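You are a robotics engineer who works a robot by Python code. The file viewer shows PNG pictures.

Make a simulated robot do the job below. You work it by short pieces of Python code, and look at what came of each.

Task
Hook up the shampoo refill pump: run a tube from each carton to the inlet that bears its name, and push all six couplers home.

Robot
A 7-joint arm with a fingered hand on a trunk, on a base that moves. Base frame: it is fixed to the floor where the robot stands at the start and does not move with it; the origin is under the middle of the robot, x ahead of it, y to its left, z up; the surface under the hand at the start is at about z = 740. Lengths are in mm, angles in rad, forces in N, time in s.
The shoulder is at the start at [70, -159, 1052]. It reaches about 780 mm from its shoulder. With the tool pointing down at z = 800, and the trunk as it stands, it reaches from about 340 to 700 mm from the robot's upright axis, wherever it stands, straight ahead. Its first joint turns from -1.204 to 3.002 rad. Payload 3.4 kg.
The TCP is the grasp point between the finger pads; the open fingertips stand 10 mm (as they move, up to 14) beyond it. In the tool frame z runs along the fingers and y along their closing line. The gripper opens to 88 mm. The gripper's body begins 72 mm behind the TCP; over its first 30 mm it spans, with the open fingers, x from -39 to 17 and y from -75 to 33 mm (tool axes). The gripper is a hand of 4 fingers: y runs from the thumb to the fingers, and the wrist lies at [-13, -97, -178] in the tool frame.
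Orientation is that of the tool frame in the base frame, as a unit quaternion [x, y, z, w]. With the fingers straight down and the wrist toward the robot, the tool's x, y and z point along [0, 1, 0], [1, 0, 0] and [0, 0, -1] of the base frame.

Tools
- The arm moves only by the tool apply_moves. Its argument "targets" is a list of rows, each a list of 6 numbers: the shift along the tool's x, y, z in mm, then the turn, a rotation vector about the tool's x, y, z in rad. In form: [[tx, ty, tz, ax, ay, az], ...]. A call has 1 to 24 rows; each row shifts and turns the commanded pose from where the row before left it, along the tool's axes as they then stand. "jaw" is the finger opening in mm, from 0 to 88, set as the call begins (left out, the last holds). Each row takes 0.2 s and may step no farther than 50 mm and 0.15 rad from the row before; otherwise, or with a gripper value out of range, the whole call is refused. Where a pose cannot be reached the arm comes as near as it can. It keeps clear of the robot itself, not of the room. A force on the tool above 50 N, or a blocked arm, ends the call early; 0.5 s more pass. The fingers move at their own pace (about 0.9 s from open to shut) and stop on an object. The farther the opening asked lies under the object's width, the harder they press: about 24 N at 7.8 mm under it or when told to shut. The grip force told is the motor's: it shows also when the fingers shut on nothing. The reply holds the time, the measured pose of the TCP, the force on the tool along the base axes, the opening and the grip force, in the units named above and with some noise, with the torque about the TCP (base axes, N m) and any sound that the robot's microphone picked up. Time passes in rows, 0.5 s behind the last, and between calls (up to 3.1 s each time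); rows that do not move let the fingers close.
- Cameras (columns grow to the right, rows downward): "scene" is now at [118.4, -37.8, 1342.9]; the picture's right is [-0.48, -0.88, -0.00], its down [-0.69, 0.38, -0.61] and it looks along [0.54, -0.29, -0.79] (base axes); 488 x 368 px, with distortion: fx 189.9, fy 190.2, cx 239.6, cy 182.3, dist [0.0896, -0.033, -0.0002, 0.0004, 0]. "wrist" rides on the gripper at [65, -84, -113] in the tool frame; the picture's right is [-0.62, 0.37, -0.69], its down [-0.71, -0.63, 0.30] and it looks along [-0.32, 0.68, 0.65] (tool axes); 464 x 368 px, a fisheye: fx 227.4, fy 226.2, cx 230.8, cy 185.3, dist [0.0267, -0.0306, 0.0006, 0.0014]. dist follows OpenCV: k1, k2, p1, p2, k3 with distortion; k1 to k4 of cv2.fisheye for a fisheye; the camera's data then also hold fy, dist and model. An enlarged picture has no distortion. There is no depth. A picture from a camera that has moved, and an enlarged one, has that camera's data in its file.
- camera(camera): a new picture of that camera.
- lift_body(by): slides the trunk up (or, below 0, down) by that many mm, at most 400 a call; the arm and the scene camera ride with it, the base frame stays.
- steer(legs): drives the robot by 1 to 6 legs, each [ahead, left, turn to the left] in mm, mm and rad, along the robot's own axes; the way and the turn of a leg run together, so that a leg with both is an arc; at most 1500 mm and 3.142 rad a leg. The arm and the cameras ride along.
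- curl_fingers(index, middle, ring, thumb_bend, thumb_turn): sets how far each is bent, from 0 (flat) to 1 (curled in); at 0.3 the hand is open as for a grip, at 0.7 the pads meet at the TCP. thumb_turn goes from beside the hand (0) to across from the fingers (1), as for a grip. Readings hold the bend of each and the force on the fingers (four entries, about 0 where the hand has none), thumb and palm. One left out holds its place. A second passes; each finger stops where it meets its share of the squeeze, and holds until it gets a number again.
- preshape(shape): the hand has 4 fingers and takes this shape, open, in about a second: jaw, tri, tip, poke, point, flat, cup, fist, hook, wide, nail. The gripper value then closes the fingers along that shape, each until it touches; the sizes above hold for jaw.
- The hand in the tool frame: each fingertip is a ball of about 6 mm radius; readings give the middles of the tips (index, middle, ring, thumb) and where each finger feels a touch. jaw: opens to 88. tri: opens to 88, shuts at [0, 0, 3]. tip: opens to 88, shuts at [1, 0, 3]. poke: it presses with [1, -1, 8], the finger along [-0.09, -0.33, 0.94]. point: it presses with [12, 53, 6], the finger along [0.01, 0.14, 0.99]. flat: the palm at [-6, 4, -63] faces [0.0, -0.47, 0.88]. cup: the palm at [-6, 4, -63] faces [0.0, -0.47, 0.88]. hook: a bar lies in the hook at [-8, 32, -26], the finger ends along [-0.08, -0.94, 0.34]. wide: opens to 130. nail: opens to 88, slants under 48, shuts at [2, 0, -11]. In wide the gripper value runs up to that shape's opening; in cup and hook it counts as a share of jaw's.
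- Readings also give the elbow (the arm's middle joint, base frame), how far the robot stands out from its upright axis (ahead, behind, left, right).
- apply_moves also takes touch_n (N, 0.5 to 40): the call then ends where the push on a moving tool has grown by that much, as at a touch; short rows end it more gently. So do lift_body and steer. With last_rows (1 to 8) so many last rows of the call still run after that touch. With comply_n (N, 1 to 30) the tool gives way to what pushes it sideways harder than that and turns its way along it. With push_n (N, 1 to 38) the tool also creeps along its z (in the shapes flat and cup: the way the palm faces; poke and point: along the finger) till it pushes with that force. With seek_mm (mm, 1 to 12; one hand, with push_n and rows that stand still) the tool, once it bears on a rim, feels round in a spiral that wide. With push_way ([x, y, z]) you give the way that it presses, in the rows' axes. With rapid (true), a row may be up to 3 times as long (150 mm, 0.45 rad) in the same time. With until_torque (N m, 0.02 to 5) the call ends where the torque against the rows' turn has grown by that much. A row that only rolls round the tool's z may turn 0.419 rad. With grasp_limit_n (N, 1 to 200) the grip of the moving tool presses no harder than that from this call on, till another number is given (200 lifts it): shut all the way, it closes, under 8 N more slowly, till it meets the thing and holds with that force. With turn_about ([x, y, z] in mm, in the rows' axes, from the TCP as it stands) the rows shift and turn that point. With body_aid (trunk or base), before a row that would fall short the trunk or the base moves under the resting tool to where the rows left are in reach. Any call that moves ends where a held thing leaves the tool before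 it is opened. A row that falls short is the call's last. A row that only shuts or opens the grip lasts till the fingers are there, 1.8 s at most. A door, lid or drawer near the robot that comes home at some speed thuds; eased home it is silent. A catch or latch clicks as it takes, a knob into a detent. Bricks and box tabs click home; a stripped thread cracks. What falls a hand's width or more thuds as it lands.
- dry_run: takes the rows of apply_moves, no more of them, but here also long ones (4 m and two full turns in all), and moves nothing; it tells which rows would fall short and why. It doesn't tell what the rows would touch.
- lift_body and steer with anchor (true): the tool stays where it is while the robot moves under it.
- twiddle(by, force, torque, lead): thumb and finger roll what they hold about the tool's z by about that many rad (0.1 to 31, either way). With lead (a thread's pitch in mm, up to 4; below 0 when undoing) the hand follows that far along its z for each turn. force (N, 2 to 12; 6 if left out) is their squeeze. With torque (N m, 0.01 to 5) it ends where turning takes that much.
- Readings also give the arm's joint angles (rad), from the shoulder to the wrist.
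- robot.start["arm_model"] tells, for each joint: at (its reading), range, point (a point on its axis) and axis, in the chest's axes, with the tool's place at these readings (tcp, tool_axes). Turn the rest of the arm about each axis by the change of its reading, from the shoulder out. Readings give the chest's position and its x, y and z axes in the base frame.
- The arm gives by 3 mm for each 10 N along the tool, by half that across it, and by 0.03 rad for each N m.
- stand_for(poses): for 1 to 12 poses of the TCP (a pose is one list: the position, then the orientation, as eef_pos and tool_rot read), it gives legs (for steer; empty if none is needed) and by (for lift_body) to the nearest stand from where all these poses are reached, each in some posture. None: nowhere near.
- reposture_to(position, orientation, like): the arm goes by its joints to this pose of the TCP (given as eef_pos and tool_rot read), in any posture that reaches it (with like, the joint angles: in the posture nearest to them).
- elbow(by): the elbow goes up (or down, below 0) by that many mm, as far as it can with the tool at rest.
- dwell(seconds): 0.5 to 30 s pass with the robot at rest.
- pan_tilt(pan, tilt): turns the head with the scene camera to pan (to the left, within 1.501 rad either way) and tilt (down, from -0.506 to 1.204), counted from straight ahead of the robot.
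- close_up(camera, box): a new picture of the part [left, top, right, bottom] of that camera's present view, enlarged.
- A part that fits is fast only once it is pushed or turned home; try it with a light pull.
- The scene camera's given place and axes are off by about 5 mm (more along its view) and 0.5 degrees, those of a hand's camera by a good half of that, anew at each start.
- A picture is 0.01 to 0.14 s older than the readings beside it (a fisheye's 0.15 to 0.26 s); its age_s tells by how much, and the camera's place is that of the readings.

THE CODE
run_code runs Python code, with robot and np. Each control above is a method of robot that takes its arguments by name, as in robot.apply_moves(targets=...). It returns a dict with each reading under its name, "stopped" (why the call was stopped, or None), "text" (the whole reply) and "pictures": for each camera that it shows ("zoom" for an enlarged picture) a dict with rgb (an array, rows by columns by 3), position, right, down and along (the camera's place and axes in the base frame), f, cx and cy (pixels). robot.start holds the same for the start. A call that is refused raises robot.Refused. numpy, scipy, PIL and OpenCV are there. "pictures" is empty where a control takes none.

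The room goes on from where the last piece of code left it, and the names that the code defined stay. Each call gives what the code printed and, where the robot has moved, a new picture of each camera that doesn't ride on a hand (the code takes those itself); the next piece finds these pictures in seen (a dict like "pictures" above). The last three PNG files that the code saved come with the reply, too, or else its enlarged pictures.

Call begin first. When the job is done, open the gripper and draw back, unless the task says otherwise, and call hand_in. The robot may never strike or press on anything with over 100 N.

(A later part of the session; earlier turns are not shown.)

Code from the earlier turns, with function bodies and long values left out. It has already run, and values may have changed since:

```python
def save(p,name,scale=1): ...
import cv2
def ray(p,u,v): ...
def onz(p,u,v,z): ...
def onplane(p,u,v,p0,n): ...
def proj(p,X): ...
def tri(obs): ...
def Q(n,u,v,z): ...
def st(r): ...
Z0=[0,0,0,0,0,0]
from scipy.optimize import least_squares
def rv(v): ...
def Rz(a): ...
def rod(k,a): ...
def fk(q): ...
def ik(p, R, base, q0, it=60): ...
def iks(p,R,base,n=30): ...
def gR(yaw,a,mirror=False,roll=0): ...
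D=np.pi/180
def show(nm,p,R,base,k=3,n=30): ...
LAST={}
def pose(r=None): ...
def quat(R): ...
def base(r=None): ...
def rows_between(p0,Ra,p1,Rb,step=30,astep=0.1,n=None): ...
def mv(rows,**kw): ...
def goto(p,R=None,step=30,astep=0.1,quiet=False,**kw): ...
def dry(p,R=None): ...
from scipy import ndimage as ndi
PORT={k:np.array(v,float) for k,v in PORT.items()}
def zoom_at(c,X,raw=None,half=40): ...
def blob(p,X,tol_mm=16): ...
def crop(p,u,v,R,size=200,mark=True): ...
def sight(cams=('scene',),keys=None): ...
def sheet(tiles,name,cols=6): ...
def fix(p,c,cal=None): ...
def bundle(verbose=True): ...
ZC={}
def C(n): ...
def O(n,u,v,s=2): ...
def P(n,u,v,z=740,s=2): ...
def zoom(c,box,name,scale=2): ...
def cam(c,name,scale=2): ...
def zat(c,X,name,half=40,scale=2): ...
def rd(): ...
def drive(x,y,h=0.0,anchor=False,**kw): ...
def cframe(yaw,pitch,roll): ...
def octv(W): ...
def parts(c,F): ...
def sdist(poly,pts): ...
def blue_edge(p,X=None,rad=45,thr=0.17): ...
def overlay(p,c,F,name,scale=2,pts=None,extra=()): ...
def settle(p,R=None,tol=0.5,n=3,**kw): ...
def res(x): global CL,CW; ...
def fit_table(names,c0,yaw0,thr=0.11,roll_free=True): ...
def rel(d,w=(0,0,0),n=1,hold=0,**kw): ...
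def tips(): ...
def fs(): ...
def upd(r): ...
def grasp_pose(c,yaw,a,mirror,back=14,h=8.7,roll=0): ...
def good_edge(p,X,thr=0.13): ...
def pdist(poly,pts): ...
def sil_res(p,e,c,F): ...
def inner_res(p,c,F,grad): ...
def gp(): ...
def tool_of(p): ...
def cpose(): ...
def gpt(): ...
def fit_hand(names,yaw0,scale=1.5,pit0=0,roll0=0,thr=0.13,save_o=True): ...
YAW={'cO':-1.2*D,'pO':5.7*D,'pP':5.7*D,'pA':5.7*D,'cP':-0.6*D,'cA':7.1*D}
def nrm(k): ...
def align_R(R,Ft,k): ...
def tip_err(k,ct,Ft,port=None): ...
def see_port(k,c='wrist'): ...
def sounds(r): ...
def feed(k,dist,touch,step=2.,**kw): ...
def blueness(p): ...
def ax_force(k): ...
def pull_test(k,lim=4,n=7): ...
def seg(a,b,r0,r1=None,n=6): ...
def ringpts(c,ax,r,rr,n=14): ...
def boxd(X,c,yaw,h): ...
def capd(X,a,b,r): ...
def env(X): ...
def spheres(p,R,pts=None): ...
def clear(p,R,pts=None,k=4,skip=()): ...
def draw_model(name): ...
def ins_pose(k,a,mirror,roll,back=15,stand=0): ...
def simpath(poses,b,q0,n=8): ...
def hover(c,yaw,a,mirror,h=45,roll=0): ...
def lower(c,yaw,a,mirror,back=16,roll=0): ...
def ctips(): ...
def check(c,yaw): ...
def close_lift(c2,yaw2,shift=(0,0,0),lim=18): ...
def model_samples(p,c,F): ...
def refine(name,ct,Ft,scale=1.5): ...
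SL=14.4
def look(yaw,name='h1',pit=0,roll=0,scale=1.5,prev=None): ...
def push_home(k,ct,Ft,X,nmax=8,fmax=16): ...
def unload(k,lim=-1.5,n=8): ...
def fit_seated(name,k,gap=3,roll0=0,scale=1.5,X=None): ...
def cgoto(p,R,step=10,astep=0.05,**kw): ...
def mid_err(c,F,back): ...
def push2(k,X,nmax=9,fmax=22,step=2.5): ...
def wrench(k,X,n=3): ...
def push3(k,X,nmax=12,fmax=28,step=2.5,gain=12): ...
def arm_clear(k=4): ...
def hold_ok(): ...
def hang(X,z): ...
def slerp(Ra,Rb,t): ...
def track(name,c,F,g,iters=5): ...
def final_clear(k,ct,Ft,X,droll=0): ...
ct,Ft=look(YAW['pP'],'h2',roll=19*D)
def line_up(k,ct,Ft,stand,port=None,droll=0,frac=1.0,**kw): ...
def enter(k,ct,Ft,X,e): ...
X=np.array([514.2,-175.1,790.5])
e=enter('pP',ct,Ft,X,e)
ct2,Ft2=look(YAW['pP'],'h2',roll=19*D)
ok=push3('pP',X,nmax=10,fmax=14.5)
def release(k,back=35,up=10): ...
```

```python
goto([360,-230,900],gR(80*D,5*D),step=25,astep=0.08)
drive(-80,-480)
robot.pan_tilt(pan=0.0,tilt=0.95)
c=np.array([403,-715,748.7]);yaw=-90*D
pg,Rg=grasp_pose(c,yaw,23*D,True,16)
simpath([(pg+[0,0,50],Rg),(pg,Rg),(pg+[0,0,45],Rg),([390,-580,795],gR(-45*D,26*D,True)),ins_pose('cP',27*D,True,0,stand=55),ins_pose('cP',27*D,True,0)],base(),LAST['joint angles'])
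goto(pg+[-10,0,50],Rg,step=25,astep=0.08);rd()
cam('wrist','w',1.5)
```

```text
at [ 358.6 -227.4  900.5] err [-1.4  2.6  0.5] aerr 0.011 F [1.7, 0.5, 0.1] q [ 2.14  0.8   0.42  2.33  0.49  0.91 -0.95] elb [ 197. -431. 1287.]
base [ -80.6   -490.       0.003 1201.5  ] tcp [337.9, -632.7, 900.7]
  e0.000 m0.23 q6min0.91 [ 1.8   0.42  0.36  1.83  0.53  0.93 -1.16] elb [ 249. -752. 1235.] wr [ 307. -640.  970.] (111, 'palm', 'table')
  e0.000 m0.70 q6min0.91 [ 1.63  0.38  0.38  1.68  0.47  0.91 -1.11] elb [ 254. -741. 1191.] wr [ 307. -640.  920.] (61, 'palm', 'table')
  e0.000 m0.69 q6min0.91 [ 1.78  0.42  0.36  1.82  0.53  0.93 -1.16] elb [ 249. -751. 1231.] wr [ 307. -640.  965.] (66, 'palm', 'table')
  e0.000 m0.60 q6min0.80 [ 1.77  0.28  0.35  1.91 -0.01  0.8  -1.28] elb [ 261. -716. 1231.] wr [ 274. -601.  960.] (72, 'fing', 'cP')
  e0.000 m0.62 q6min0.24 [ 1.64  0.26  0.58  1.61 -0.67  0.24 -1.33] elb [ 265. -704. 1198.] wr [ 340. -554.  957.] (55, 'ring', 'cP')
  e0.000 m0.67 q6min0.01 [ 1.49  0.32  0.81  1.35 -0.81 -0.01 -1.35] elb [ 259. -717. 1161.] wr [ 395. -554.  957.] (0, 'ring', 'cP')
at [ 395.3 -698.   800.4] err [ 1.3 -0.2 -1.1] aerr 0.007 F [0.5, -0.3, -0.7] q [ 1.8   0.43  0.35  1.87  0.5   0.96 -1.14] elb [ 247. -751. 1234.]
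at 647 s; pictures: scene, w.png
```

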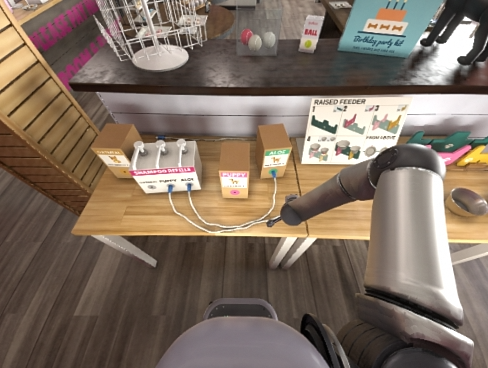

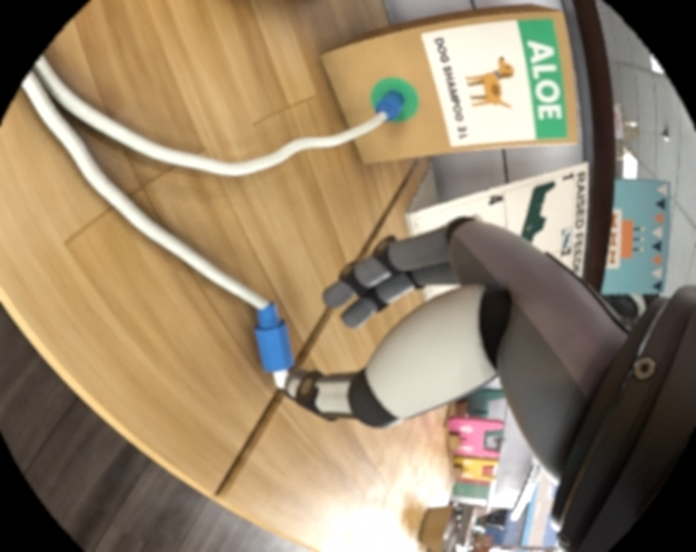

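```python
ZC['w']='wrist';c=P('w',277,368,749,1.5);v=c-P('w',267,307,749,1.5);yaw=np.arctan2(v[1],v[0]);print(c,yaw/D)
zat('wrist',c-15*cframe(yaw,0,0)[:,0],'g1',60,1);c,yaw=fit_table(['g1'],c,yaw)
pg,Rg=grasp_pose(c,yaw,23*D,True,16)
for b in [(0,-480,0,1200),(-20,-400,0,1200),(0,-560,0,1200)]:
    print(b);simpath([(pg+[0,0,50],Rg),(pg,Rg),(pg+[0,0,45],Rg),([390,-580,795],gR(-45*D,26*D,True)),ins_pose('cP',27*D,True,0,stand=55),ins_pose('cP',27*D,True,0)],b,LAST['joint angles'])
```

```text
[ 399.209 -733.123  749.   ] -117.21143927716315
fit c [ 401.9 -733.8  748.7] yaw/roll deg [-112.9    5.4] median|r| 0.08
(0, -480, 0, 1200)
  e0.001 m0.51 q6min0.99 [ 1.79  0.51  0.38  2.    0.71  1.19 -0.95] elb [ 319. -764. 1229.] wr [ 343. -627.  970.] (94, 'fing', 'cA')
  e0.000 m0.53 q6min1.16 [ 1.62  0.45  0.4   1.84  0.66  1.16 -0.9 ] elb [ 327. -751. 1186.] wr [ 343. -627.  920.] (61, 'palm', 'table')
  e0.000 m0.53 q6min1.16 [ 1.77  0.5   0.38  1.98  0.71  1.19 -0.95] elb [ 320. -763. 1225.] wr [ 343. -627.  965.] (66, 'palm', 'table')
  e0.000 m0.34 q6min1.08 [ 1.78  0.22  0.24  2.17 -0.09  1.08 -1.14] elb [ 344. -693. 1231.] wr [ 274. -601.  960.] (72, 'fing', 'cP')
  e0.000 m0.36 q6min0.62 [ 1.79  0.07  0.32  1.93 -0.61  0.62 -1.19] elb [ 348. -648. 1235.] wr [ 340. -554.  957.] (55, 'ring', 'cP')
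  e0.001 m0.48 q6min0.43 [ 1.75  0.14  0.39  1.73 -0.78  0.43 -1.08] elb [ 348. -666. 1225.] wr [ 395. -554.  957.] (0, 'ring', 'cP')
(-20, -400, 0, 1200)
  e0.000 m0.61 q6min0.97 [ 1.86  0.65  0.24  1.9   0.61  1.   -1.05] elb [ 275. -722. 1240.] wr [ 343. -627.  970.] (61, 'palm', 'cP')
  e0.000 m0.63 q6min0.97 [ 1.67  0.6   0.29  1.75  0.56  0.97 -0.98] elb [ 286. -710. 1196.] wr [ 343. -627.  920.] (61, 'palm', 'table')
  e0.000 m0.63 q6min0.98 [ 1.84  0.65  0.25  1.89  0.6   1.   -1.04] elb [ 276. -721. 1235.] wr [ 343. -627.  965.] (66, 'palm', 'table')
  e0.000 m0.40 q6min0.90 [ 1.84  0.51  0.13  2.11 -0.35  0.9  -1.18] elb [ 293. -692. 1239.] wr [ 274. -601.  960.] (72, 'fing', 'cP')
  e0.000 m0.42 q6min0.48 [ 1.79  0.38  0.29  1.9  -0.96  0.48 -1.13] elb [ 312. -655. 1232.] wr [ 340. -554.  957.] (55, 'ring', 'cP')
  e0.000 m0.64 q6min0.29 [ 1.72  0.45  0.44  1.69 -1.26  0.29 -0.87] elb [ 308. -668. 1213.] wr [ 395. -554.  957.] (0, 'ring', 'cP')
(0, -560, 0, 1200)
  e0.000 m0.56 q6min1.01 [ 1.71  0.32  0.54  1.95  0.88  1.3  -0.93] elb [ 341. -791. 1214.] wr [ 343. -627.  970.] (108, 'palm', 'table')
  e0.000 m0.58 q6min1.26 [ 1.56  0.27  0.52  1.79  0.83  1.26 -0.9 ] elb [ 343. -778. 1172.] wr [ 343. -627.  920.] (61, 'palm', 'table')
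  e0.000 m0.58 q6min1.27 [ 1.69  0.31  0.54  1.93  0.87  1.3  -0.92] elb [ 341. -790. 1210.] wr [ 343. -627.  965.] (66, 'palm', 'table')
  e0.000 m0.40 q6min1.10 [ 1.75  0.    0.41  2.09  0.18  1.1  -1.17] elb [ 350. -708. 1224.] wr [ 274. -601.  960.] (72, 'fing', 'cP')
  e0.000 m0.29 q6min0.57 [ 1.75 -0.11  0.45  1.81 -0.34  0.57 -1.3 ] elb [ 346. -674. 1225.] wr [ 340. -554.  957.] (55, 'ring', 'cP')
  e0.001 m0.30 q6min0.38 [ 1.7  -0.04  0.49  1.61 -0.46  0.38 -1.25] elb [ 349. -692. 1212.] wr [ 395. -554.  957.] (0, 'ring', 'cP')
at 647 s; pictures: g1.png, g1_o.png
```

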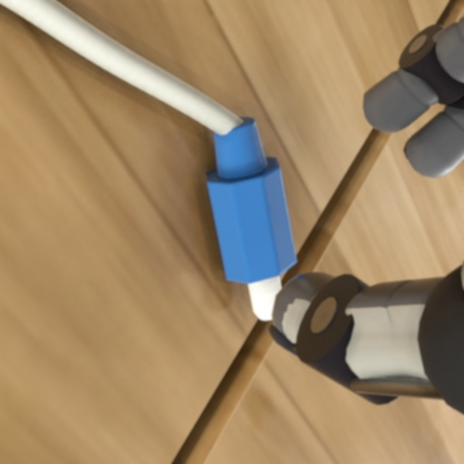

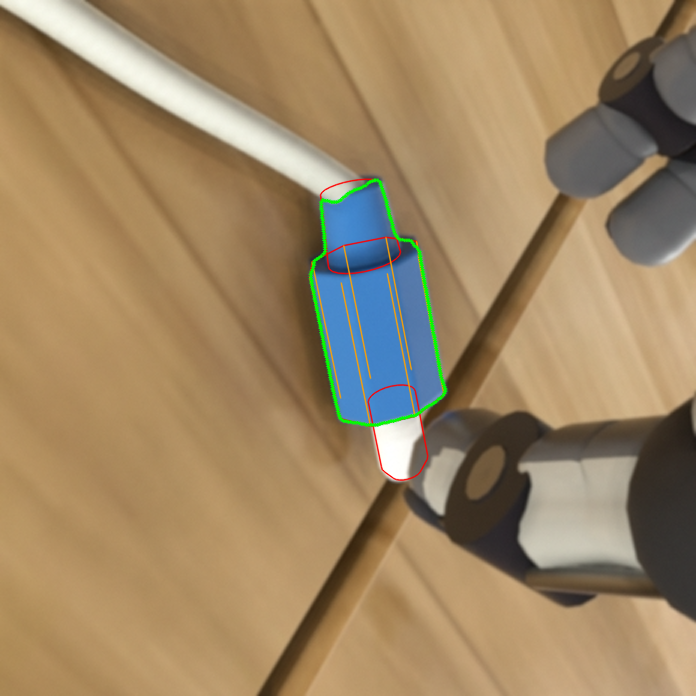

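```python
drive(0,-490,anchor=True)
pg,Rg=grasp_pose(c,yaw,24*D,True,16);goto(pg+[0,0,30],Rg,step=10,astep=0.06);rd()
c2,yaw2=lower(c,yaw,24*D,True,back=16)
```

```text
base [  -0.  -491.8    0.  1196.2] tcp [395.9, -698.2, 801.1]
at [ 410.7 -717.7  780.9] err [ 1.2  0.6 -0.5] aerr 0.007 F [-0.1, 0.4, 0.0] q [ 1.72  0.46  0.42  1.94  0.73  1.21 -0.96] elb [ 323. -762. 1208.]
stopped in row 5: the force on the tool changed by as much as was asked; the commanded pose now lies on the row's line, as far along as the tool got
tcp [409.1, -719.7, 753.3] F [-0.11, 0.17, 1.97] open 33.0 grip 0.1 ff [2.5, 0.0, 0.1, 0.0, 0.0, 0.0] tips [[8.2, 22.3, 3.9], [-7.2, 22.5, 3.9], [-21.5, -5.7, -47.8], [-0.3, -23.2, 2.3]] touch [[11.3, 23.0, 9.3], None, None, None]
fit c [ 403.4 -736.7  748.7] yaw/roll deg [-114.   10.] median|r| 0.20
[[-23.7  19.8  -0.4]
 [ -9.7  20.1   6. ]
 [-16.1 -25.6   4.5]]
at 656 s; pictures: scene, g2.png, g2_o.png
```

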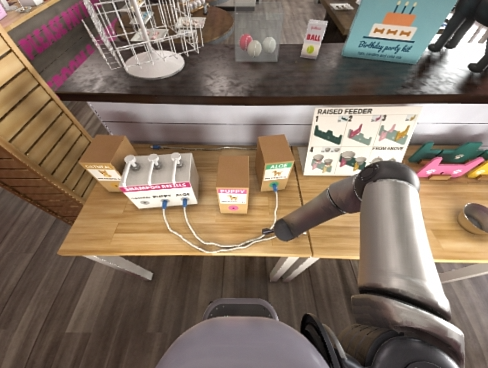

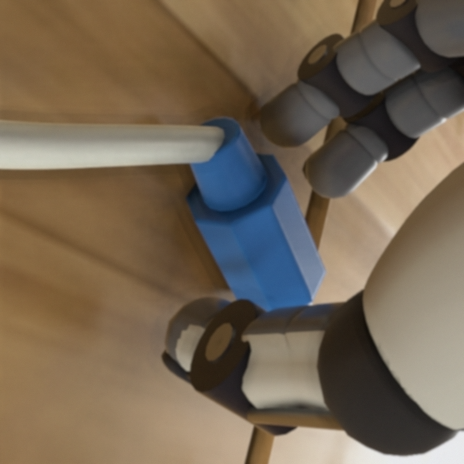

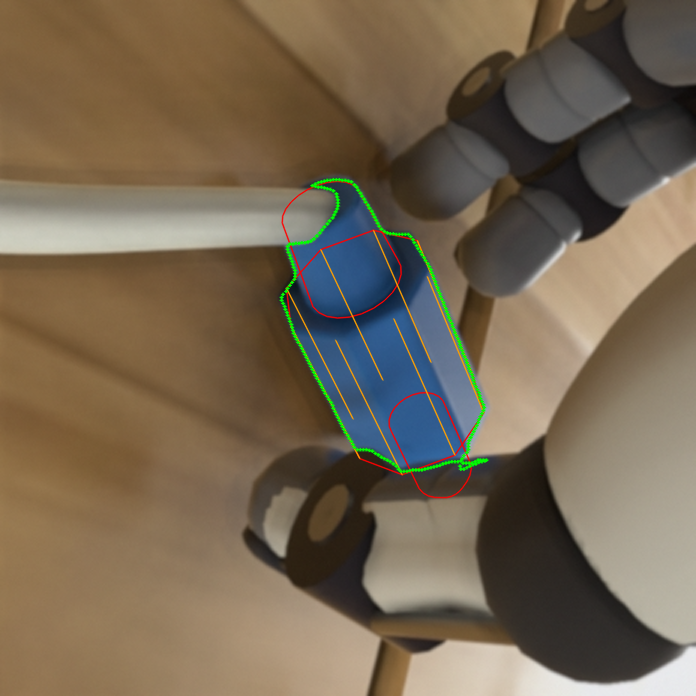

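```python
F0=cframe(yaw2,0,0)
rel(F0@[0.5,1.5,-1.6],w=F0@[0,3*D,0],n=2);rd();print(((ctips()-c2)@F0)[[0,1,3]].round(1),LAST['finger forces'])
ct,Ft=close_lift(c2,yaw2,lim=14)
```

```text
[[-24.3  21.9  -1.3]
 [-10.4  21.6   3.3]
 [-16.7 -24.2   2. ]] [3.5, 0.1, 0.0, 0.0, 0.1, 0.1]
tcp [412.2, -720.0, 754.0] F [0.78, -0.94, 4.98] open 11.7 grip 14.4 ff [11.0, 6.9, 0.0, 0.0, 14.7, 0.0] tips [[8.4, 9.8, 2.6], [-7.0, 11.9, 2.4], [-20.8, -4.9, -53.9], [-0.7, -13.8, 1.6]] touch [[9.1, 8.1, 5.3], [-6.8, 8.8, 5.9], None, [-0.4, -10.1, 2.8]]
[[-25.2   9.2  -0.8]
 [-11.   11.5   5. ]
 [-16.7 -14.3   3.3]]
None
tcp [411.3, -718.2, 763.0] F [-0.32, 0.21, -0.64] open 10.2 grip 10.4 ff [5.5, 3.6, 0.1, 0.0, 9.3, 0.0] tips [[7.1, 11.9, 3.4], [-6.7, 9.6, 3.2], [-20.5, -3.6, -55.8], [0.8, -13.8, 3.6]] touch [[7.7, 6.6, 4.2], [-6.0, 7.2, 4.4], None, [1.2, -10.1, 3.0]]
face [ 405.1 -730.2  757.8] tip [ 400.4 -743.7  756.5] yaw/pitch/roll [-109.4   -5.2   -3.5] grip in coupler [-12.6  -0.2   0.5] med 0.11 n 162
refined tip [ 400.7 -743.1  755.9] yaw/pitch/roll [-109.1   -6.3   -5.5] grip [-12.   -0.2   0.7] score 38 of 59
in tool [-9.8 -0.6  9.6] [-0.884  0.072  0.463] a_eff 27.6
at 664 s; pictures: scene, h1_o.png
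```

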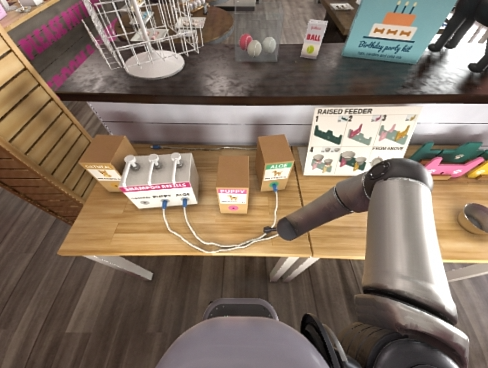

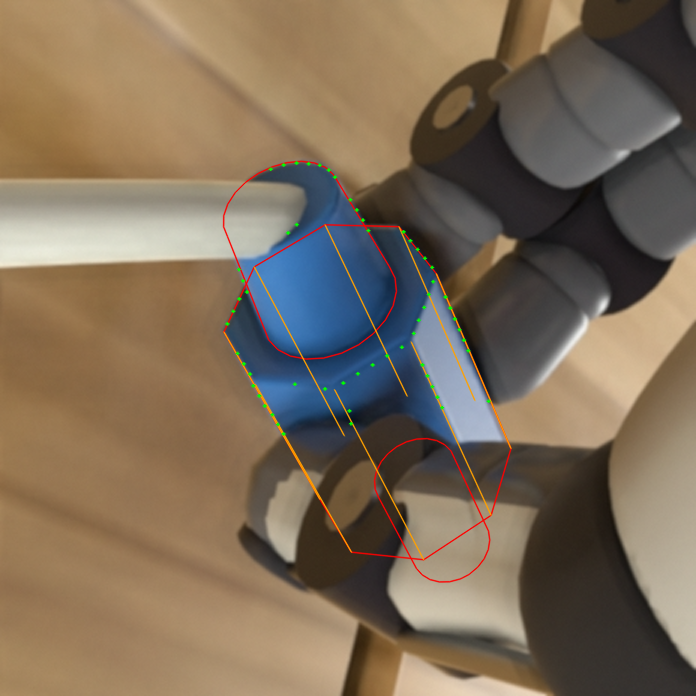

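```python
p0,R=cpose();d=R@Ft[:,0];d[2]=0;d/=np.linalg.norm(d);yaw2=np.arctan2(d[1],d[0]);c2=p0+R@ct;c2[2]=748.7
r=rel([0,0,-11],n=4,touch_n=2.5);print(r['stopped']);mv([Z0]*4,jaw=30);rd();fs()
rel(-4*d+[0,0,1]);r=rel([0,0,-5],n=3,touch_n=2.5);rd();print(((ctips()-c2)@cframe(yaw2,0,0))[[0,1,3]].round(1),LAST['finger forces'])
ct,Ft=close_lift(c2,yaw2,lim=14)
```

```text
stopped in row 4: the force on the tool changed by as much as was asked; the commanded pose now lies on the row's line, as far along as the tool got
tcp [410.9, -720.9, 755.2] F [-0.27, 0.3, -0.19] open 29.0 grip 0.0 ff [0.0, 0.0, 0.0, 0.0, 0.0, 0.1] tips [[7.9, 21.7, 4.3], [-6.6, 21.3, 2.1], [-20.7, -5.7, -47.7], [0.1, -22.9, 3.0]] touch None
[[-19.4  23.4  -1.7]
 [ -6.8  23.3   5.4]
 [-15.9 -20.3   2. ]] [0.5, 0.0, 0.0, 0.1, 0.0, 0.0]
tcp [413.0, -715.3, 753.7] F [0.75, 0.23, 1.08] open 11.1 grip 14.6 ff [8.4, 6.7, 0.1, 0.1, 14.5, 0.1] tips [[7.0, 11.6, 4.1], [-7.4, 11.8, 2.8], [-21.0, -3.2, -54.4], [0.0, -12.9, 2.0]] touch [[6.9, 6.8, 4.1], [-6.8, 9.1, 5.3], None, [0.4, -9.7, 1.8]]
[[-19.6  14.5  -1.1]
 [ -6.7  13.8   5.3]
 [-15.7 -10.3   3.3]]
None
tcp [413.1, -716.6, 765.2] F [0.08, -0.02, -0.4] open 10.8 grip 13.8 ff [8.5, 4.7, 0.0, 0.0, 13.7, 0.0] tips [[6.0, 11.3, 4.3], [-8.0, 10.0, 2.7], [-21.2, -2.8, -54.6], [1.7, -14.3, 2.8]] touch [[5.9, 7.9, 3.7], [-6.6, 7.3, 5.8], None, [2.0, -11.0, 2.7]]
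face [ 404.4 -730.4  761.7] tip [ 399.  -743.7  760.5] yaw/pitch/roll [-112.1   -4.6   -1.5] grip in coupler [-17.1  -0.2   0.3] med 0.14 n 183
refined tip [ 396.7 -743.1  763.3] yaw/pitch/roll [-115.9   -0.2   -3.9] grip [-17.4   0.   -0. ] score 29 of 52
in tool [-15.8  -2.7   9.4] [-0.93  -0.047  0.365] a_eff 21.4
at 676 s; pictures: scene, h1_o.png
```

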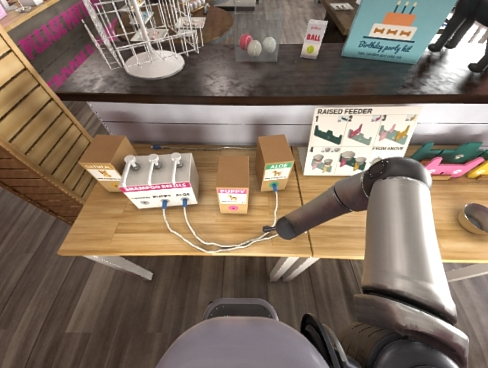

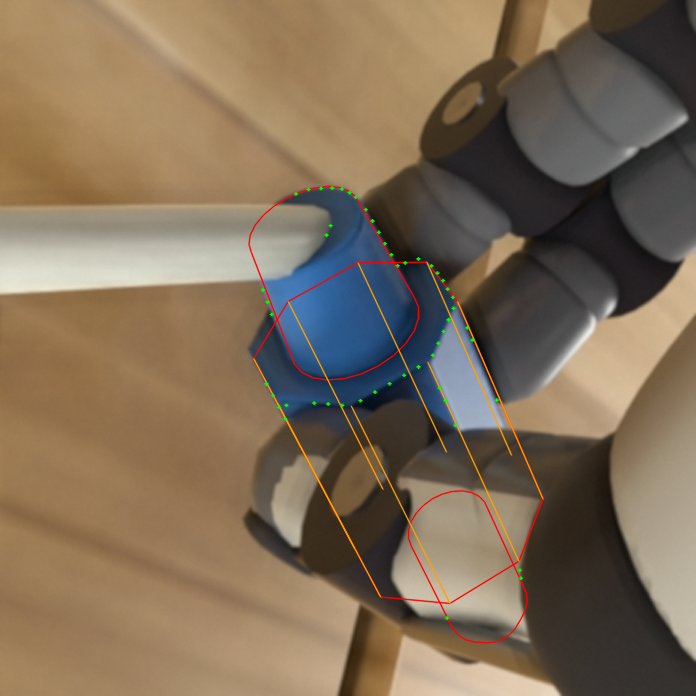

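```python
_ms=model_samples
def model_samples(p,c,F,_ms=_ms):
    S=_ms(p,c,F);o=F.T@(p['position']-c)
    if o[0]<-70: S=[s for s in S if s[2] not in('stem','base') and s[0][0]<-6]
    return S
goto(pose()[0]+[0,5,35],step=10)
goto([400,-610,800],gR(-60*D,25*D,True),step=14,astep=0.06)
p,R=ins_pose('cP',25*D,True,0,back=17,stand=52);goto(p+[0,0,3],R,step=14,astep=0.06)
ct,Ft=look(YAW['cP'],'h2')
X=see_port('cP');tip_err('cP',ct,Ft,X)
zoom('scene',[130,140,340,290],'s',2)
```

```text
at [ 412.1 -712.4  801.4] err [-1.  -0.8  1.2] aerr 0.000 F [-0.7, -0.6, 0.2] q [ 1.8   0.48  0.41  2.01  0.74  1.19 -0.93] elb [ 322. -768. 1230.]
at [ 399.4 -608.7  799.2] err [-0.6  1.3 -0.8] aerr 0.006 F [1.6, -0.1, -0.5] q [ 1.8   0.26  0.3   2.16  0.13  1.11 -1.09] elb [ 342. -710. 1233.]
at [ 413.  -457.7  793.9] err [ 1.1 -0.2 -2.3] aerr 0.005 F [0.0, 0.5, -0.1] q [ 1.79  0.09  0.37  1.91 -0.57  0.55 -1.22] elb [ 352. -661. 1234.]
tcp [412.9, -457.7, 794.6] F [-0.15, -0.31, -0.31] open 9.8 grip 13.7 ff [9.0, 4.2, 0.0, 0.0, 13.4, 0.0] tips [[7.6, 10.7, 4.4], [-7.7, 11.3, 2.9], [-21.2, -2.8, -54.6], [-0.2, -13.4, 2.0]] touch [[6.8, 7.4, 3.6], [-6.5, 8.1, 5.7], None, [-0.4, -9.8, 3.1]]
face [ 433.1 -457.6  790.1] tip [ 447.4 -457.4  789.3] yaw/pitch/roll [ 0.9 -3.4 -2.4] grip in coupler [-17.2  -0.2   1.8] med 0.18 n 131
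refined tip [ 446.8 -457.   789.1] yaw/pitch/roll [ 2.  -4.  -6.9] grip [-16.6  -0.1   1.6] score 40 of 50
in tool [-13.8  -0.5  12.4] [-0.87   0.049  0.49 ] a_eff 29.4
port seen [ 482.2 -457.9  792.2] vs [ 482.2 -459.3  790.5] area 66
tip - port (along,left,up) [-35.4   0.5  -3. ] axis yaw 2.6 pitch -4.0
at 686 s; pictures: scene, h2_o.png, t.png, s.png
```

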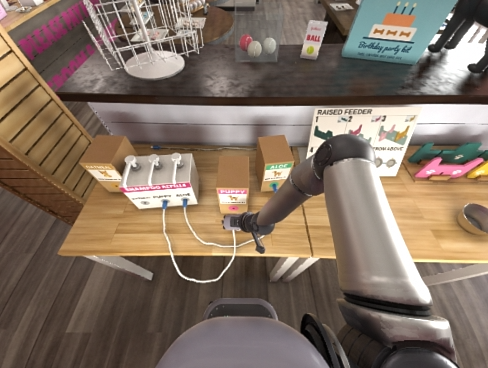

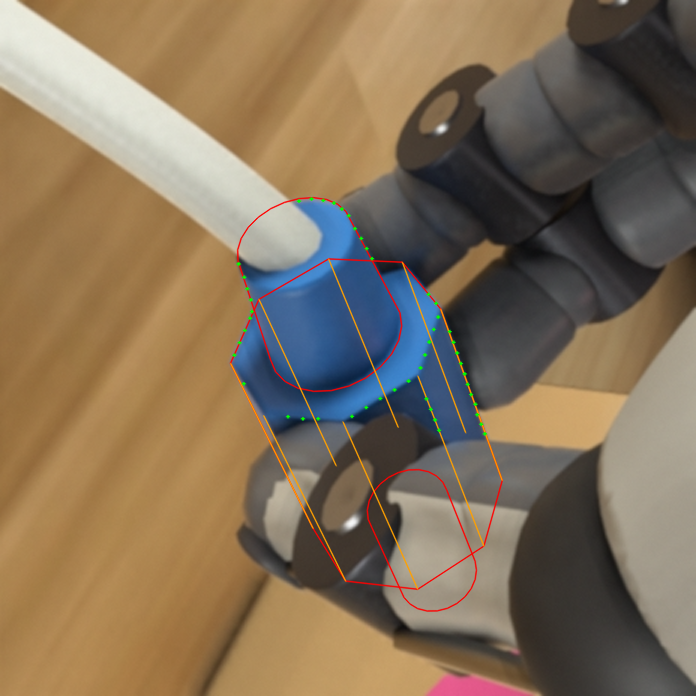

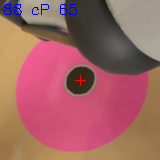

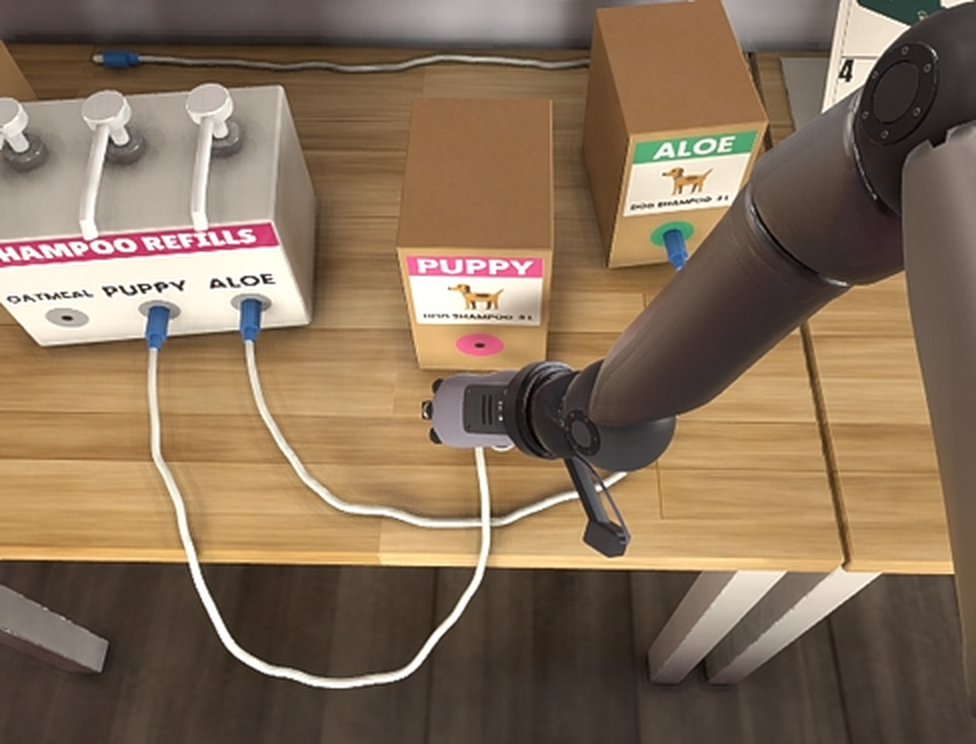

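```python
line_up('cP',ct,Ft,35,X,touch_n=3)
X=see_port('cP');ct,Ft=look(YAW['cP'],'h2');tip_err('cP',ct,Ft,X);print(final_clear('cP',ct,Ft,X))
e=line_up('cP',ct,Ft,6,X,frac=0.6,touch_n=3)
e=enter('cP',ct,Ft,X,e)
ct2,Ft2=look(YAW['cP'],'h1');tip_err('cP',ct2,Ft2,X)
```

```text
tip - port (along,left,up) [-37.   -0.9   1.6] axis yaw 0.0 pitch 0.3
port seen [ 482.2 -457.5  790.7] vs [ 482.2 -459.3  790.5] area 67
tcp [412.8, -457.9, 797.6] F [-0.13, 0.22, 0.1] open 9.8 grip 13.9 ff [8.9, 4.4, 0.1, 0.0, 13.5, 0.0] tips [[7.6, 10.7, 4.4], [-9.0, 9.5, 2.2], [-21.2, -2.8, -54.6], [-0.2, -13.4, 2.0]] touch [[6.9, 7.0, 3.8], [-6.3, 8.2, 6.4], None, [-0.2, -9.7, 2.7]]
face [ 431.1 -458.9  794.1] tip [ 445.5 -459.5  794.5] yaw/pitch/roll [-2.2  1.2 -2.2] grip in coupler [-16.8  -0.2   1.7] med 0.18 n 133
refined tip [ 444.7 -459.3  794.3] yaw/pitch/roll [-1.4  0.7 -7.2] grip [-16.   -0.1   1.5] score 39 of 48
in tool [-13.7  -1.2  11.7] [-0.874  0.033  0.484] a_eff 29.0
tip - port (along,left,up) [-37.4  -2.3   3.6] axis yaw -0.8 pitch 0.7
[(1, 'ring', 'cP'), (16, 'palm', 'cP'), (28, 'flange', 'cP')]
tip - port (along,left,up) [-6.4 -0.6  0.5] axis yaw -0.4 pitch 0.2
stopped in row 5: the force on the tool changed by as much as was asked; the commanded pose now lies on the row's line, as far along as the tool got [-1.1, -0.2, -0.7]
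[-0.108 -0.171 -0.25 ]
tip - port (along,left,up) [-0.9  1.4 -0.9] axis yaw -0.4 pitch 0.1
tcp [448.8, -453.9, 794.0] F [-0.62, -0.16, 0.06] open 9.3 grip 9.9 ff [7.0, 2.3, 0.0, 0.1, 9.4, 0.0] tips [[7.4, 10.2, 4.3], [-7.1, 10.1, 2.8], [-21.2, -2.8, -54.6], [0.2, -14.4, 3.3]] touch [[8.7, 7.1, 2.7], [-7.0, 7.7, 6.7], None, [1.3, -10.7, 2.5]]
face [ 467.2 -455.3  788.5] tip [ 481.6 -455.1  788. ] yaw/pitch/roll [ 0.7 -2.  -2.4] grip in coupler [-16.5  -0.4   1.3] med 0.21 n 135
refined tip [ 480.9 -455.5  788.5] yaw/pitch/roll [ 0.6 -1.8 -7.3] grip [-15.7  -0.1   1. ] score 38 of 48
in tool [-12.8  -1.2  12.3] [-0.857  0.061  0.512] a_eff 30.8
tip - port (along,left,up) [-1.4  1.9 -2.3] axis yaw 1.2 pitch -1.8
at 693 s; pictures: scene, t.png, h2_o.png, h1_o.png
```

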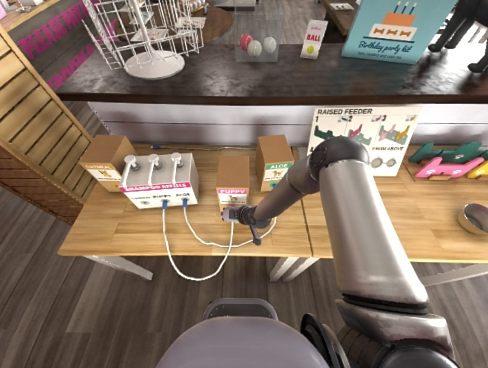

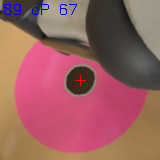

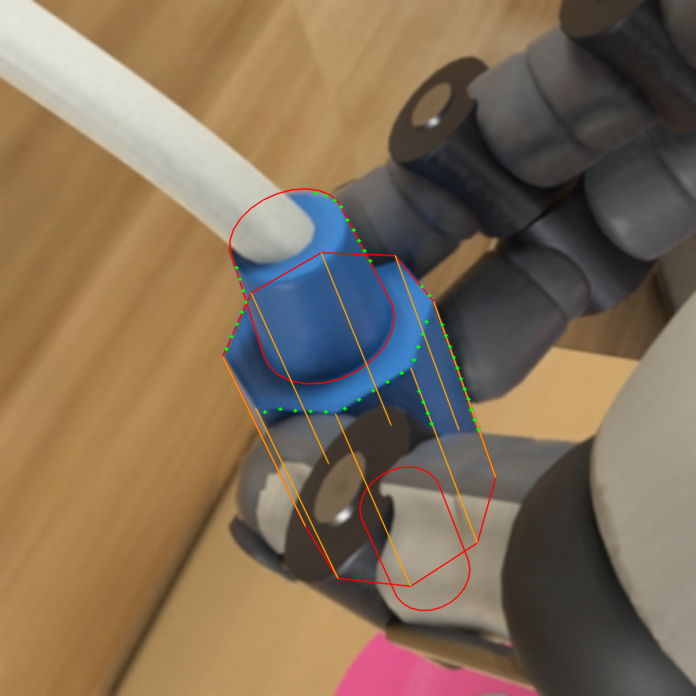

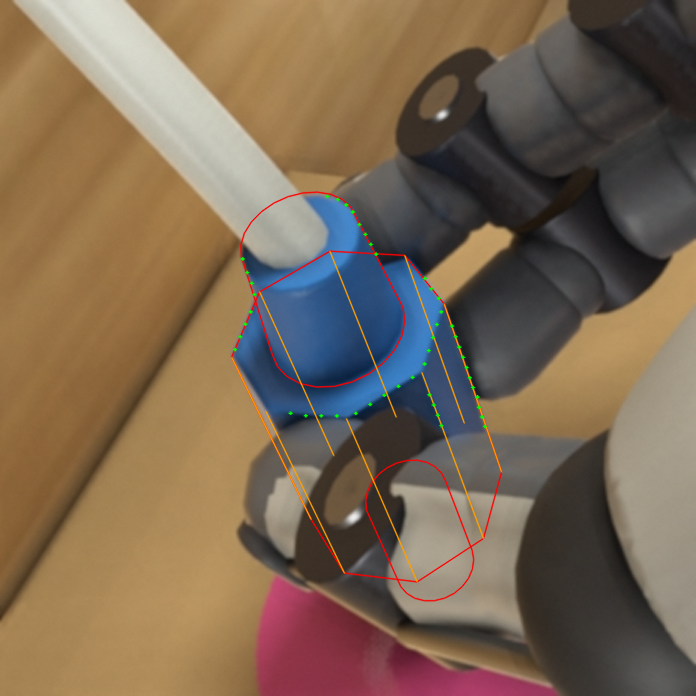

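```python
X=np.array([482.2,-458.3,790.7]);Fp=cframe(YAW['cP'],0,0)
e=tip_err('cP',ct2,Ft2,X)
rel(Fp@[-3.5,-e[1],-e[2]],n=2);rd();e=tip_err('cP',ct2,Ft2,X)
e=enter('cP',ct2,Ft2,X,e)
ct2,Ft2=look(YAW['cP'],'h1');tip_err('cP',ct2,Ft2,X)
```

```text
tip - port (along,left,up) [-1.4  2.8 -2.2] axis yaw 1.2 pitch -1.8
tip - port (along,left,up) [-4.6  0.1 -0.2] axis yaw 1.3 pitch -1.8
stopped in row 5: the force on the tool changed by as much as was asked; the commanded pose now lies on the row's line, as far along as the tool got [-0.8, 0.9, 0.1]
[-2.12  -0.032  0.23 ]
tip - port (along,left,up) [-0.5 -0.7  0.1] axis yaw 1.3 pitch -1.7
tcp [449.2, -457.4, 795.1] F [-2.26, 0.14, 0.28] open 8.9 grip 13.9 ff [10.4, 5.0, 0.0, 0.0, 14.7, 0.0] tips [[7.9, 10.3, 3.8], [-7.1, 10.1, 2.8], [-21.2, -2.8, -54.6], [0.0, -13.2, 2.8]] touch [[6.7, 6.9, 3.9], [-7.3, 8.6, 7.4], None, [1.1, -8.7, 3.5]]
face [ 467.8 -458.5  791.5] tip [ 482.2 -458.3  791.4] yaw/pitch/roll [ 0.8 -0.4 -3.5] grip in coupler [-16.3  -0.4   1.4] med 0.24 n 133
refined tip [ 481.8 -458.7  790.5] yaw/pitch/roll [ 0.6 -2.1 -7.1] grip [-16.   -0.1   1.5] score 40 of 49
in tool [-12.6  -0.6  12.6] [-0.853  0.062  0.518] a_eff 31.2
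tip - port (along,left,up) [-0.4 -0.4 -0.2] axis yaw 1.2 pitch -2.1
at 696 s; pictures: scene, h1_o.png
```

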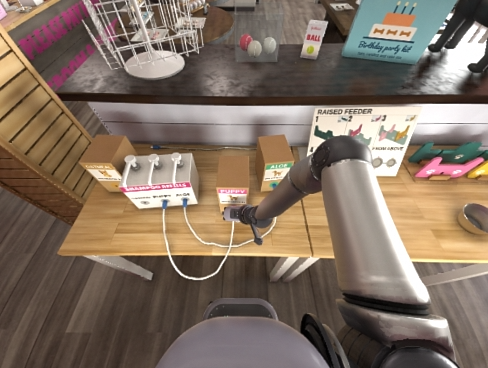

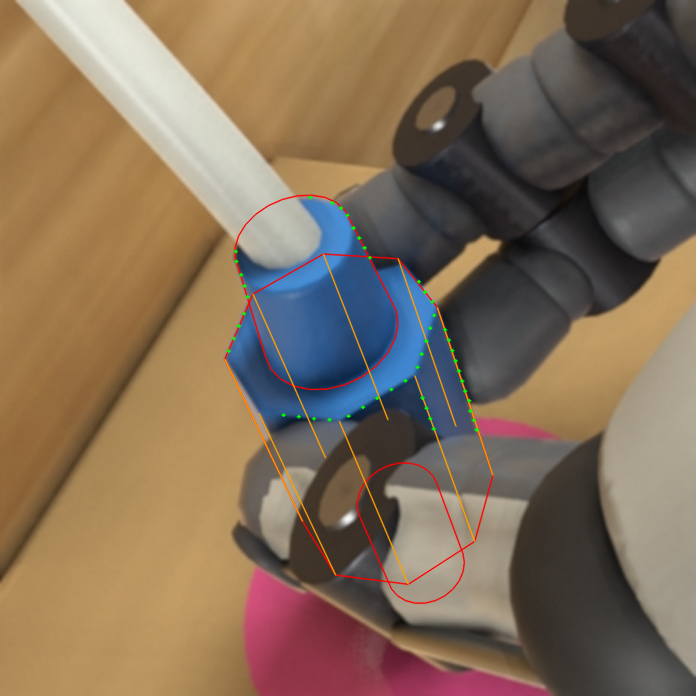

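```python
def disc_fit(name,k,X,R0=21.,free=False):
    p=C(name);a=cv2.GaussianBlur(p['rgb'].astype(np.float32),(0,0),0.8)
    f=(a[...,0]+a[...,2]-2*a[...,1])/(a.sum(2)+30) # pinkness
    bl=(a[...,2]-a[...,0])/(a[...,2]+a[...,0]+20)
    Fp=cframe(YAW[k],0,0);ang=np.arange(120)*3*D;rs=np.linspace(15,27,97);pts=[]
    for t in ang:
        Q=X+np.outer(rs,Fp@[0,np.cos(t),np.sin(t)]);u=proj(p,Q)
        if (u<2).any() or (u>p['rgb'].shape[0]-3).any(): continue
        v=ndi.map_coordinates(f,[u[:,1],u[:,0]],order=1);b=ndi.map_coordinates(bl,[u[:,1],u[:,0]],order=1)
        g=-np.gradient(v);j=g.argmax()
        if 8<j<88 and v[j-8]>0.12 and v[j+8]<0.05 and b[j+8]<-0.2: pts.append((rs[j]*np.cos(t),rs[j]*np.sin(t)))
    pts=np.array(pts)
    s=least_squares(lambda x:np.r_[np.hypot(*(pts-x[:2]).T)-x[2],(x[2]-R0)*(0.01 if free else 10)],[0,0,R0],loss='soft_l1',f_scale=.2)
    print('disc centre - X (left,up)',s.x[:2].round(1),'r %.1f'%s.x[2],'n',len(pts),'rms %.2f'%np.std(s.fun));return s.x
zat('wrist',X-5*nrm('cP'),'g1',60,1.5);disc_fit('g1','cP',X,free=True)
p0,R=cpose();overlay(C('g1'),p0+R@ct2,R@Ft2,'g1_o',2,None,[X])
```

```text
disc centre - X (left,up) [-0.5  0.7] r 20.6 n 56 rms 0.07
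at 696 s; pictures: g1.png, g1_o.png
```

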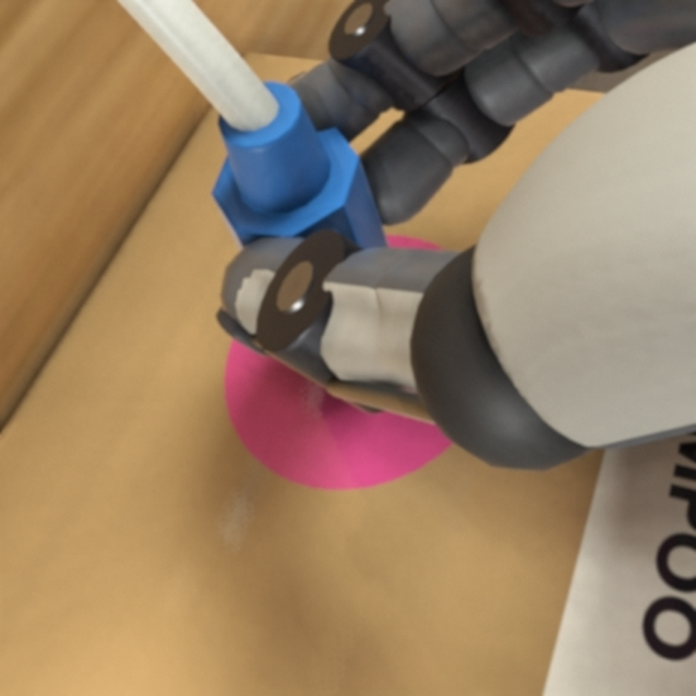

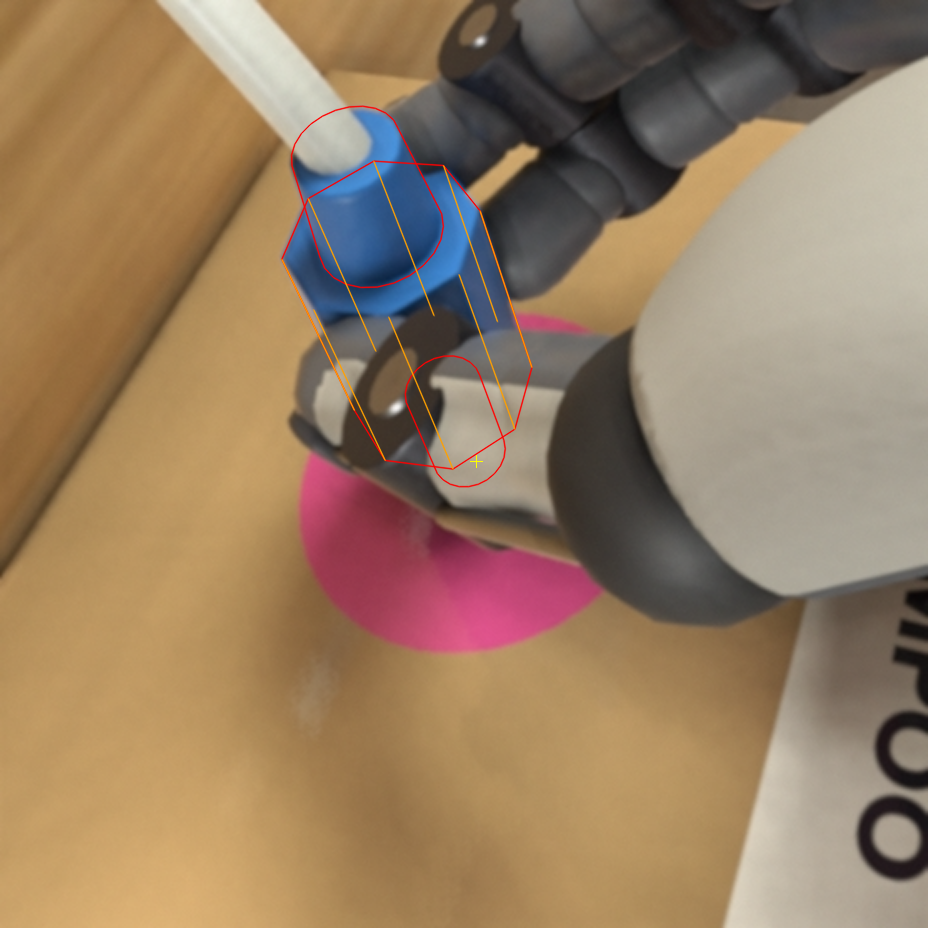

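```python
X=np.array([482.2,-458.8,791.4]);Xa=X+Fp@[0,-1.2,1.0]
e=tip_err('cP',ct2,Ft2,Xa)
rel(Fp@[-4,-e[1],-e[2]],n=2);rd();e=tip_err('cP',ct2,Ft2,Xa)
e=enter('cP',ct2,Ft2,Xa,e)
ct2,Ft2=look(YAW['cP'],'h1');tip_err('cP',ct2,Ft2,X)
```

```text
tip - port (along,left,up) [-0.4  1.3 -1.9] axis yaw 1.2 pitch -2.1
tip - port (along,left,up) [-3.9 -0.5 -1.1] axis yaw 1.2 pitch -2.2
tip - port (along,left,up) [-2.1  1.1  0.6] axis yaw 1.2 pitch -2.0
stopped in row 6: the force on the tool changed by as much as was asked; the commanded pose now lies on the row's line, as far along as the tool got [-0.4, -0.7, 0.4]
[-1.843  0.301 -0.11 ]
tip - port (along,left,up) [ 4.   1.1 -0.1] axis yaw 1.2 pitch -2.1
tcp [453.5, -459.7, 797.0] F [-1.45, -0.15, -0.29] open 9.6 grip 9.6 ff [7.3, 2.5, 0.0, 0.1, 9.7, 0.0] tips [[7.9, 10.6, 3.9], [-7.1, 10.1, 2.8], [-21.2, -2.8, -54.6], [1.4, -13.9, 3.0]] touch [[8.3, 6.6, 3.8], [-6.6, 8.2, 6.6], None, [1.2, -9.9, 3.0]]
face [ 471.8 -459.1  793.1] tip [ 486.2 -458.9  792.9] yaw/pitch/roll [ 0.5 -0.9 -3. ] grip in coupler [-16.4  -0.4   1.1] med 0.26 n 140
refined tip [ 485.8 -459.5  792.1] yaw/pitch/roll [ 0.2 -2.2 -7.6] grip [-16.   -0.1   1.2] score 38 of 49
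in tool [-12.2  -1.   12.5] [-0.852  0.054  0.52 ] a_eff 31.3
tip - port (along,left,up) [ 3.6 -0.6  0.7] axis yaw 0.8 pitch -2.2
at 701 s; pictures: scene, h1_o.png
```

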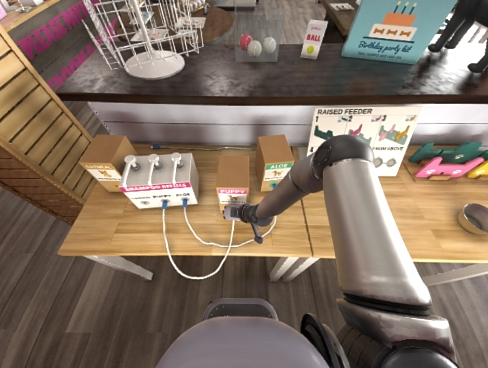

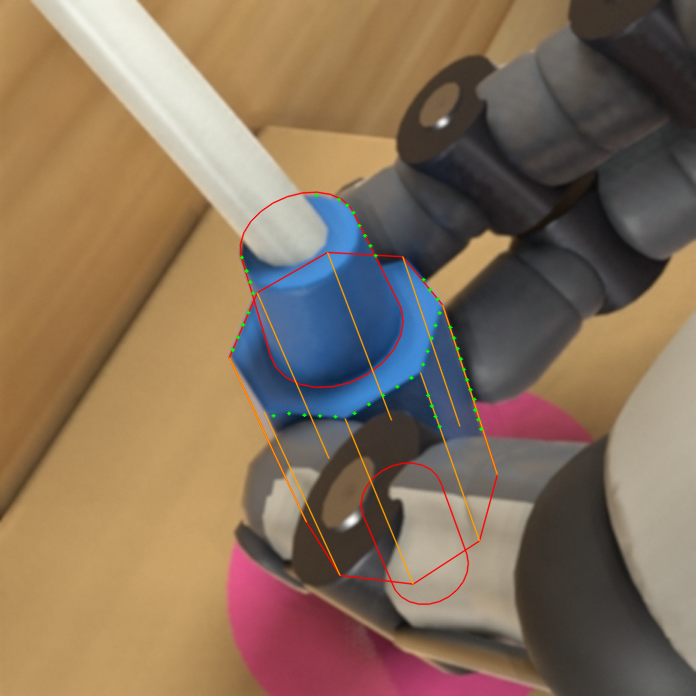

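```python
r=rel(Fp@[3,0,0],n=2,touch_n=6);sounds(r)
mv([Z0]*3,jaw=0,grasp_limit_n=19);rd();fs()
ok=push3('cP',X,nmax=9,fmax=14.5);print(ok);tip_err('cP',ct2,Ft2,X);fs()
zat('wrist',X-15*nrm('cP'),'g1',60,1.5);disc_fit('g1','cP',X,20.6)
```

```text
tcp [455.1, -460.1, 797.8] F [-3.24, -0.3, 1.19] open 9.3 grip 18.3 ff [12.2, 6.6, 0.0, 0.0, 18.6, 0.0] tips [[9.2, 9.9, 4.5], [-7.3, 10.6, 3.0], [-21.2, -2.8, -54.6], [0.9, -12.9, 2.9]] touch [[8.7, 6.7, 2.7], [-7.1, 8.5, 7.9], None, [1.9, -9.3, 3.5]]
f [-3.5 -0.7  1.2] M [ 0.01 -0.02 -0.01]
[ 2.5  0.1 -0.3] f [-3.6 -0.4  1.3] M [-0.02  0.   -0.02] ff 12.3 18.5 open 9.3 tips [[-29.5, 9.7, -0.7], [-24.0, -13.4, 4.7]]
[2.5 0.2 0. ] f [-6.2  0.1  1.1] M [-0.01 -0.02 -0.06] ff 13.4 20.3 open 7.9 tips [[-29.8, 7.0, -1.3], [-21.9, -15.2, 4.6]]
[ 2.5  0.8 -0.3] f [-7.5 -0.2  1. ] M [0.03 0.02 0.  ] ff 13.6 18.7 open 8.6 tips [[-26.6, 11.1, -0.8], [-22.3, -13.2, 3.1]]
[ 2.5 -0.1  0.2] f [-9.4  1.  -0. ] M [-0.04 -0.05  0.02] ff 13.1 18.0 open 9.6 tips [[-23.1, 10.9, 1.5], [-20.7, -12.3, 4.5]]
[ 2.5 -0.2 -0.6] f [-14.4   0.2   0.4] M [ 0.02 -0.02  0.02] ff 13.0 18.7 open 9.7 tips [[-21.7, 11.9, 0.4], [-19.6, -11.4, 3.7]]
>> heard: snap
[ 2.5 -0.3 -0.3] f [-13.6  -0.4   0. ] M [ 0.   -0.05  0.03] ff 12.9 19.3 open 9.6 tips [[-19.7, 11.0, -1.5], [-17.1, -12.9, 2.4]]
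True
tip - port (along,left,up) [13.2 -1.1 -1.7] axis yaw 0.9 pitch -2.7
tcp [463.1, -457.9, 796.6] F [-13.58, 0.07, 0.1] open 9.6 grip 18.5 ff [12.9, 7.4, 0.1, 0.1, 19.3, 0.1] tips [[4.7, 10.7, 3.9], [-8.4, 10.3, 3.1], [-21.2, -2.8, -54.6], [-0.3, -13.1, 2.1]] touch [[4.9, 7.4, 3.9], [-8.2, 8.2, 7.8], None, [0.8, -9.4, 3.0]]
disc centre - X (left,up) [ 0.  -1.7] r 20.6 n 54 rms 0.07
at 716 s; pictures: scene, g1.png
```

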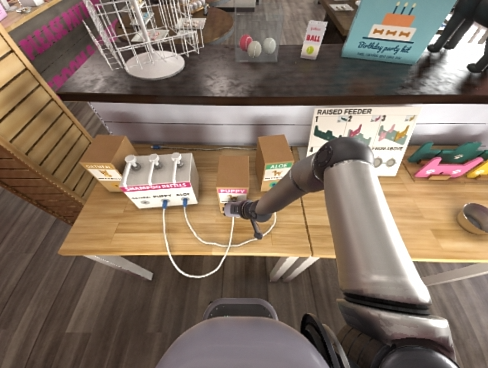

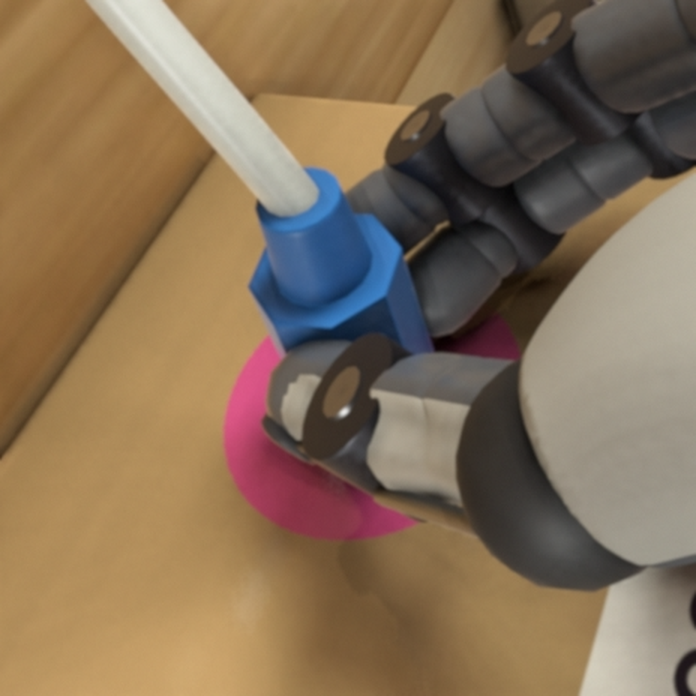

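```python
unload('cP');pull_test('cP',lim=3.5,n=4)
release('cP',22,35)
rel(-nrm('cP')*15+[0,-35,15],n=4);rd()
zat('wrist',PORT['cP']-15*nrm('cP'),'g1',45,1.5);fit_seated('g1','cP',0.5)
goto([380,-560,920],step=20)
zoom('scene',[110,120,340,300],'s',2)
```

```text
[-9.1  1.  -2.7] [-4.4 -1.4 -1.1] [-2.8 -0.6  0.5] [1.4 0.1 1. ] moved [-1.3  1.5 -0.4] f [ 1.5  1.3 -1. ] grip 18.7
moved [-0.8  1.6 -0.2] f [3.7 2.9 0.4] grip 19.9
34.4 [0.31, -0.31, 0.12]
None
cP gap -1.3 off (1.9,-0.8) yaw -0.8 pitch 0.9 roll 40.0
at [ 381.  -563.4  922.8] err [ 1.  -3.4  2.8] aerr 0.002 F [-0.2, 1.1, -0.4] q [ 2.36  0.45  0.13  2.42 -0.78  0.49 -1.23] elb [ 269. -766. 1355.]
at 732 s; pictures: scene, g1.png, g1_o.png, s.png
```

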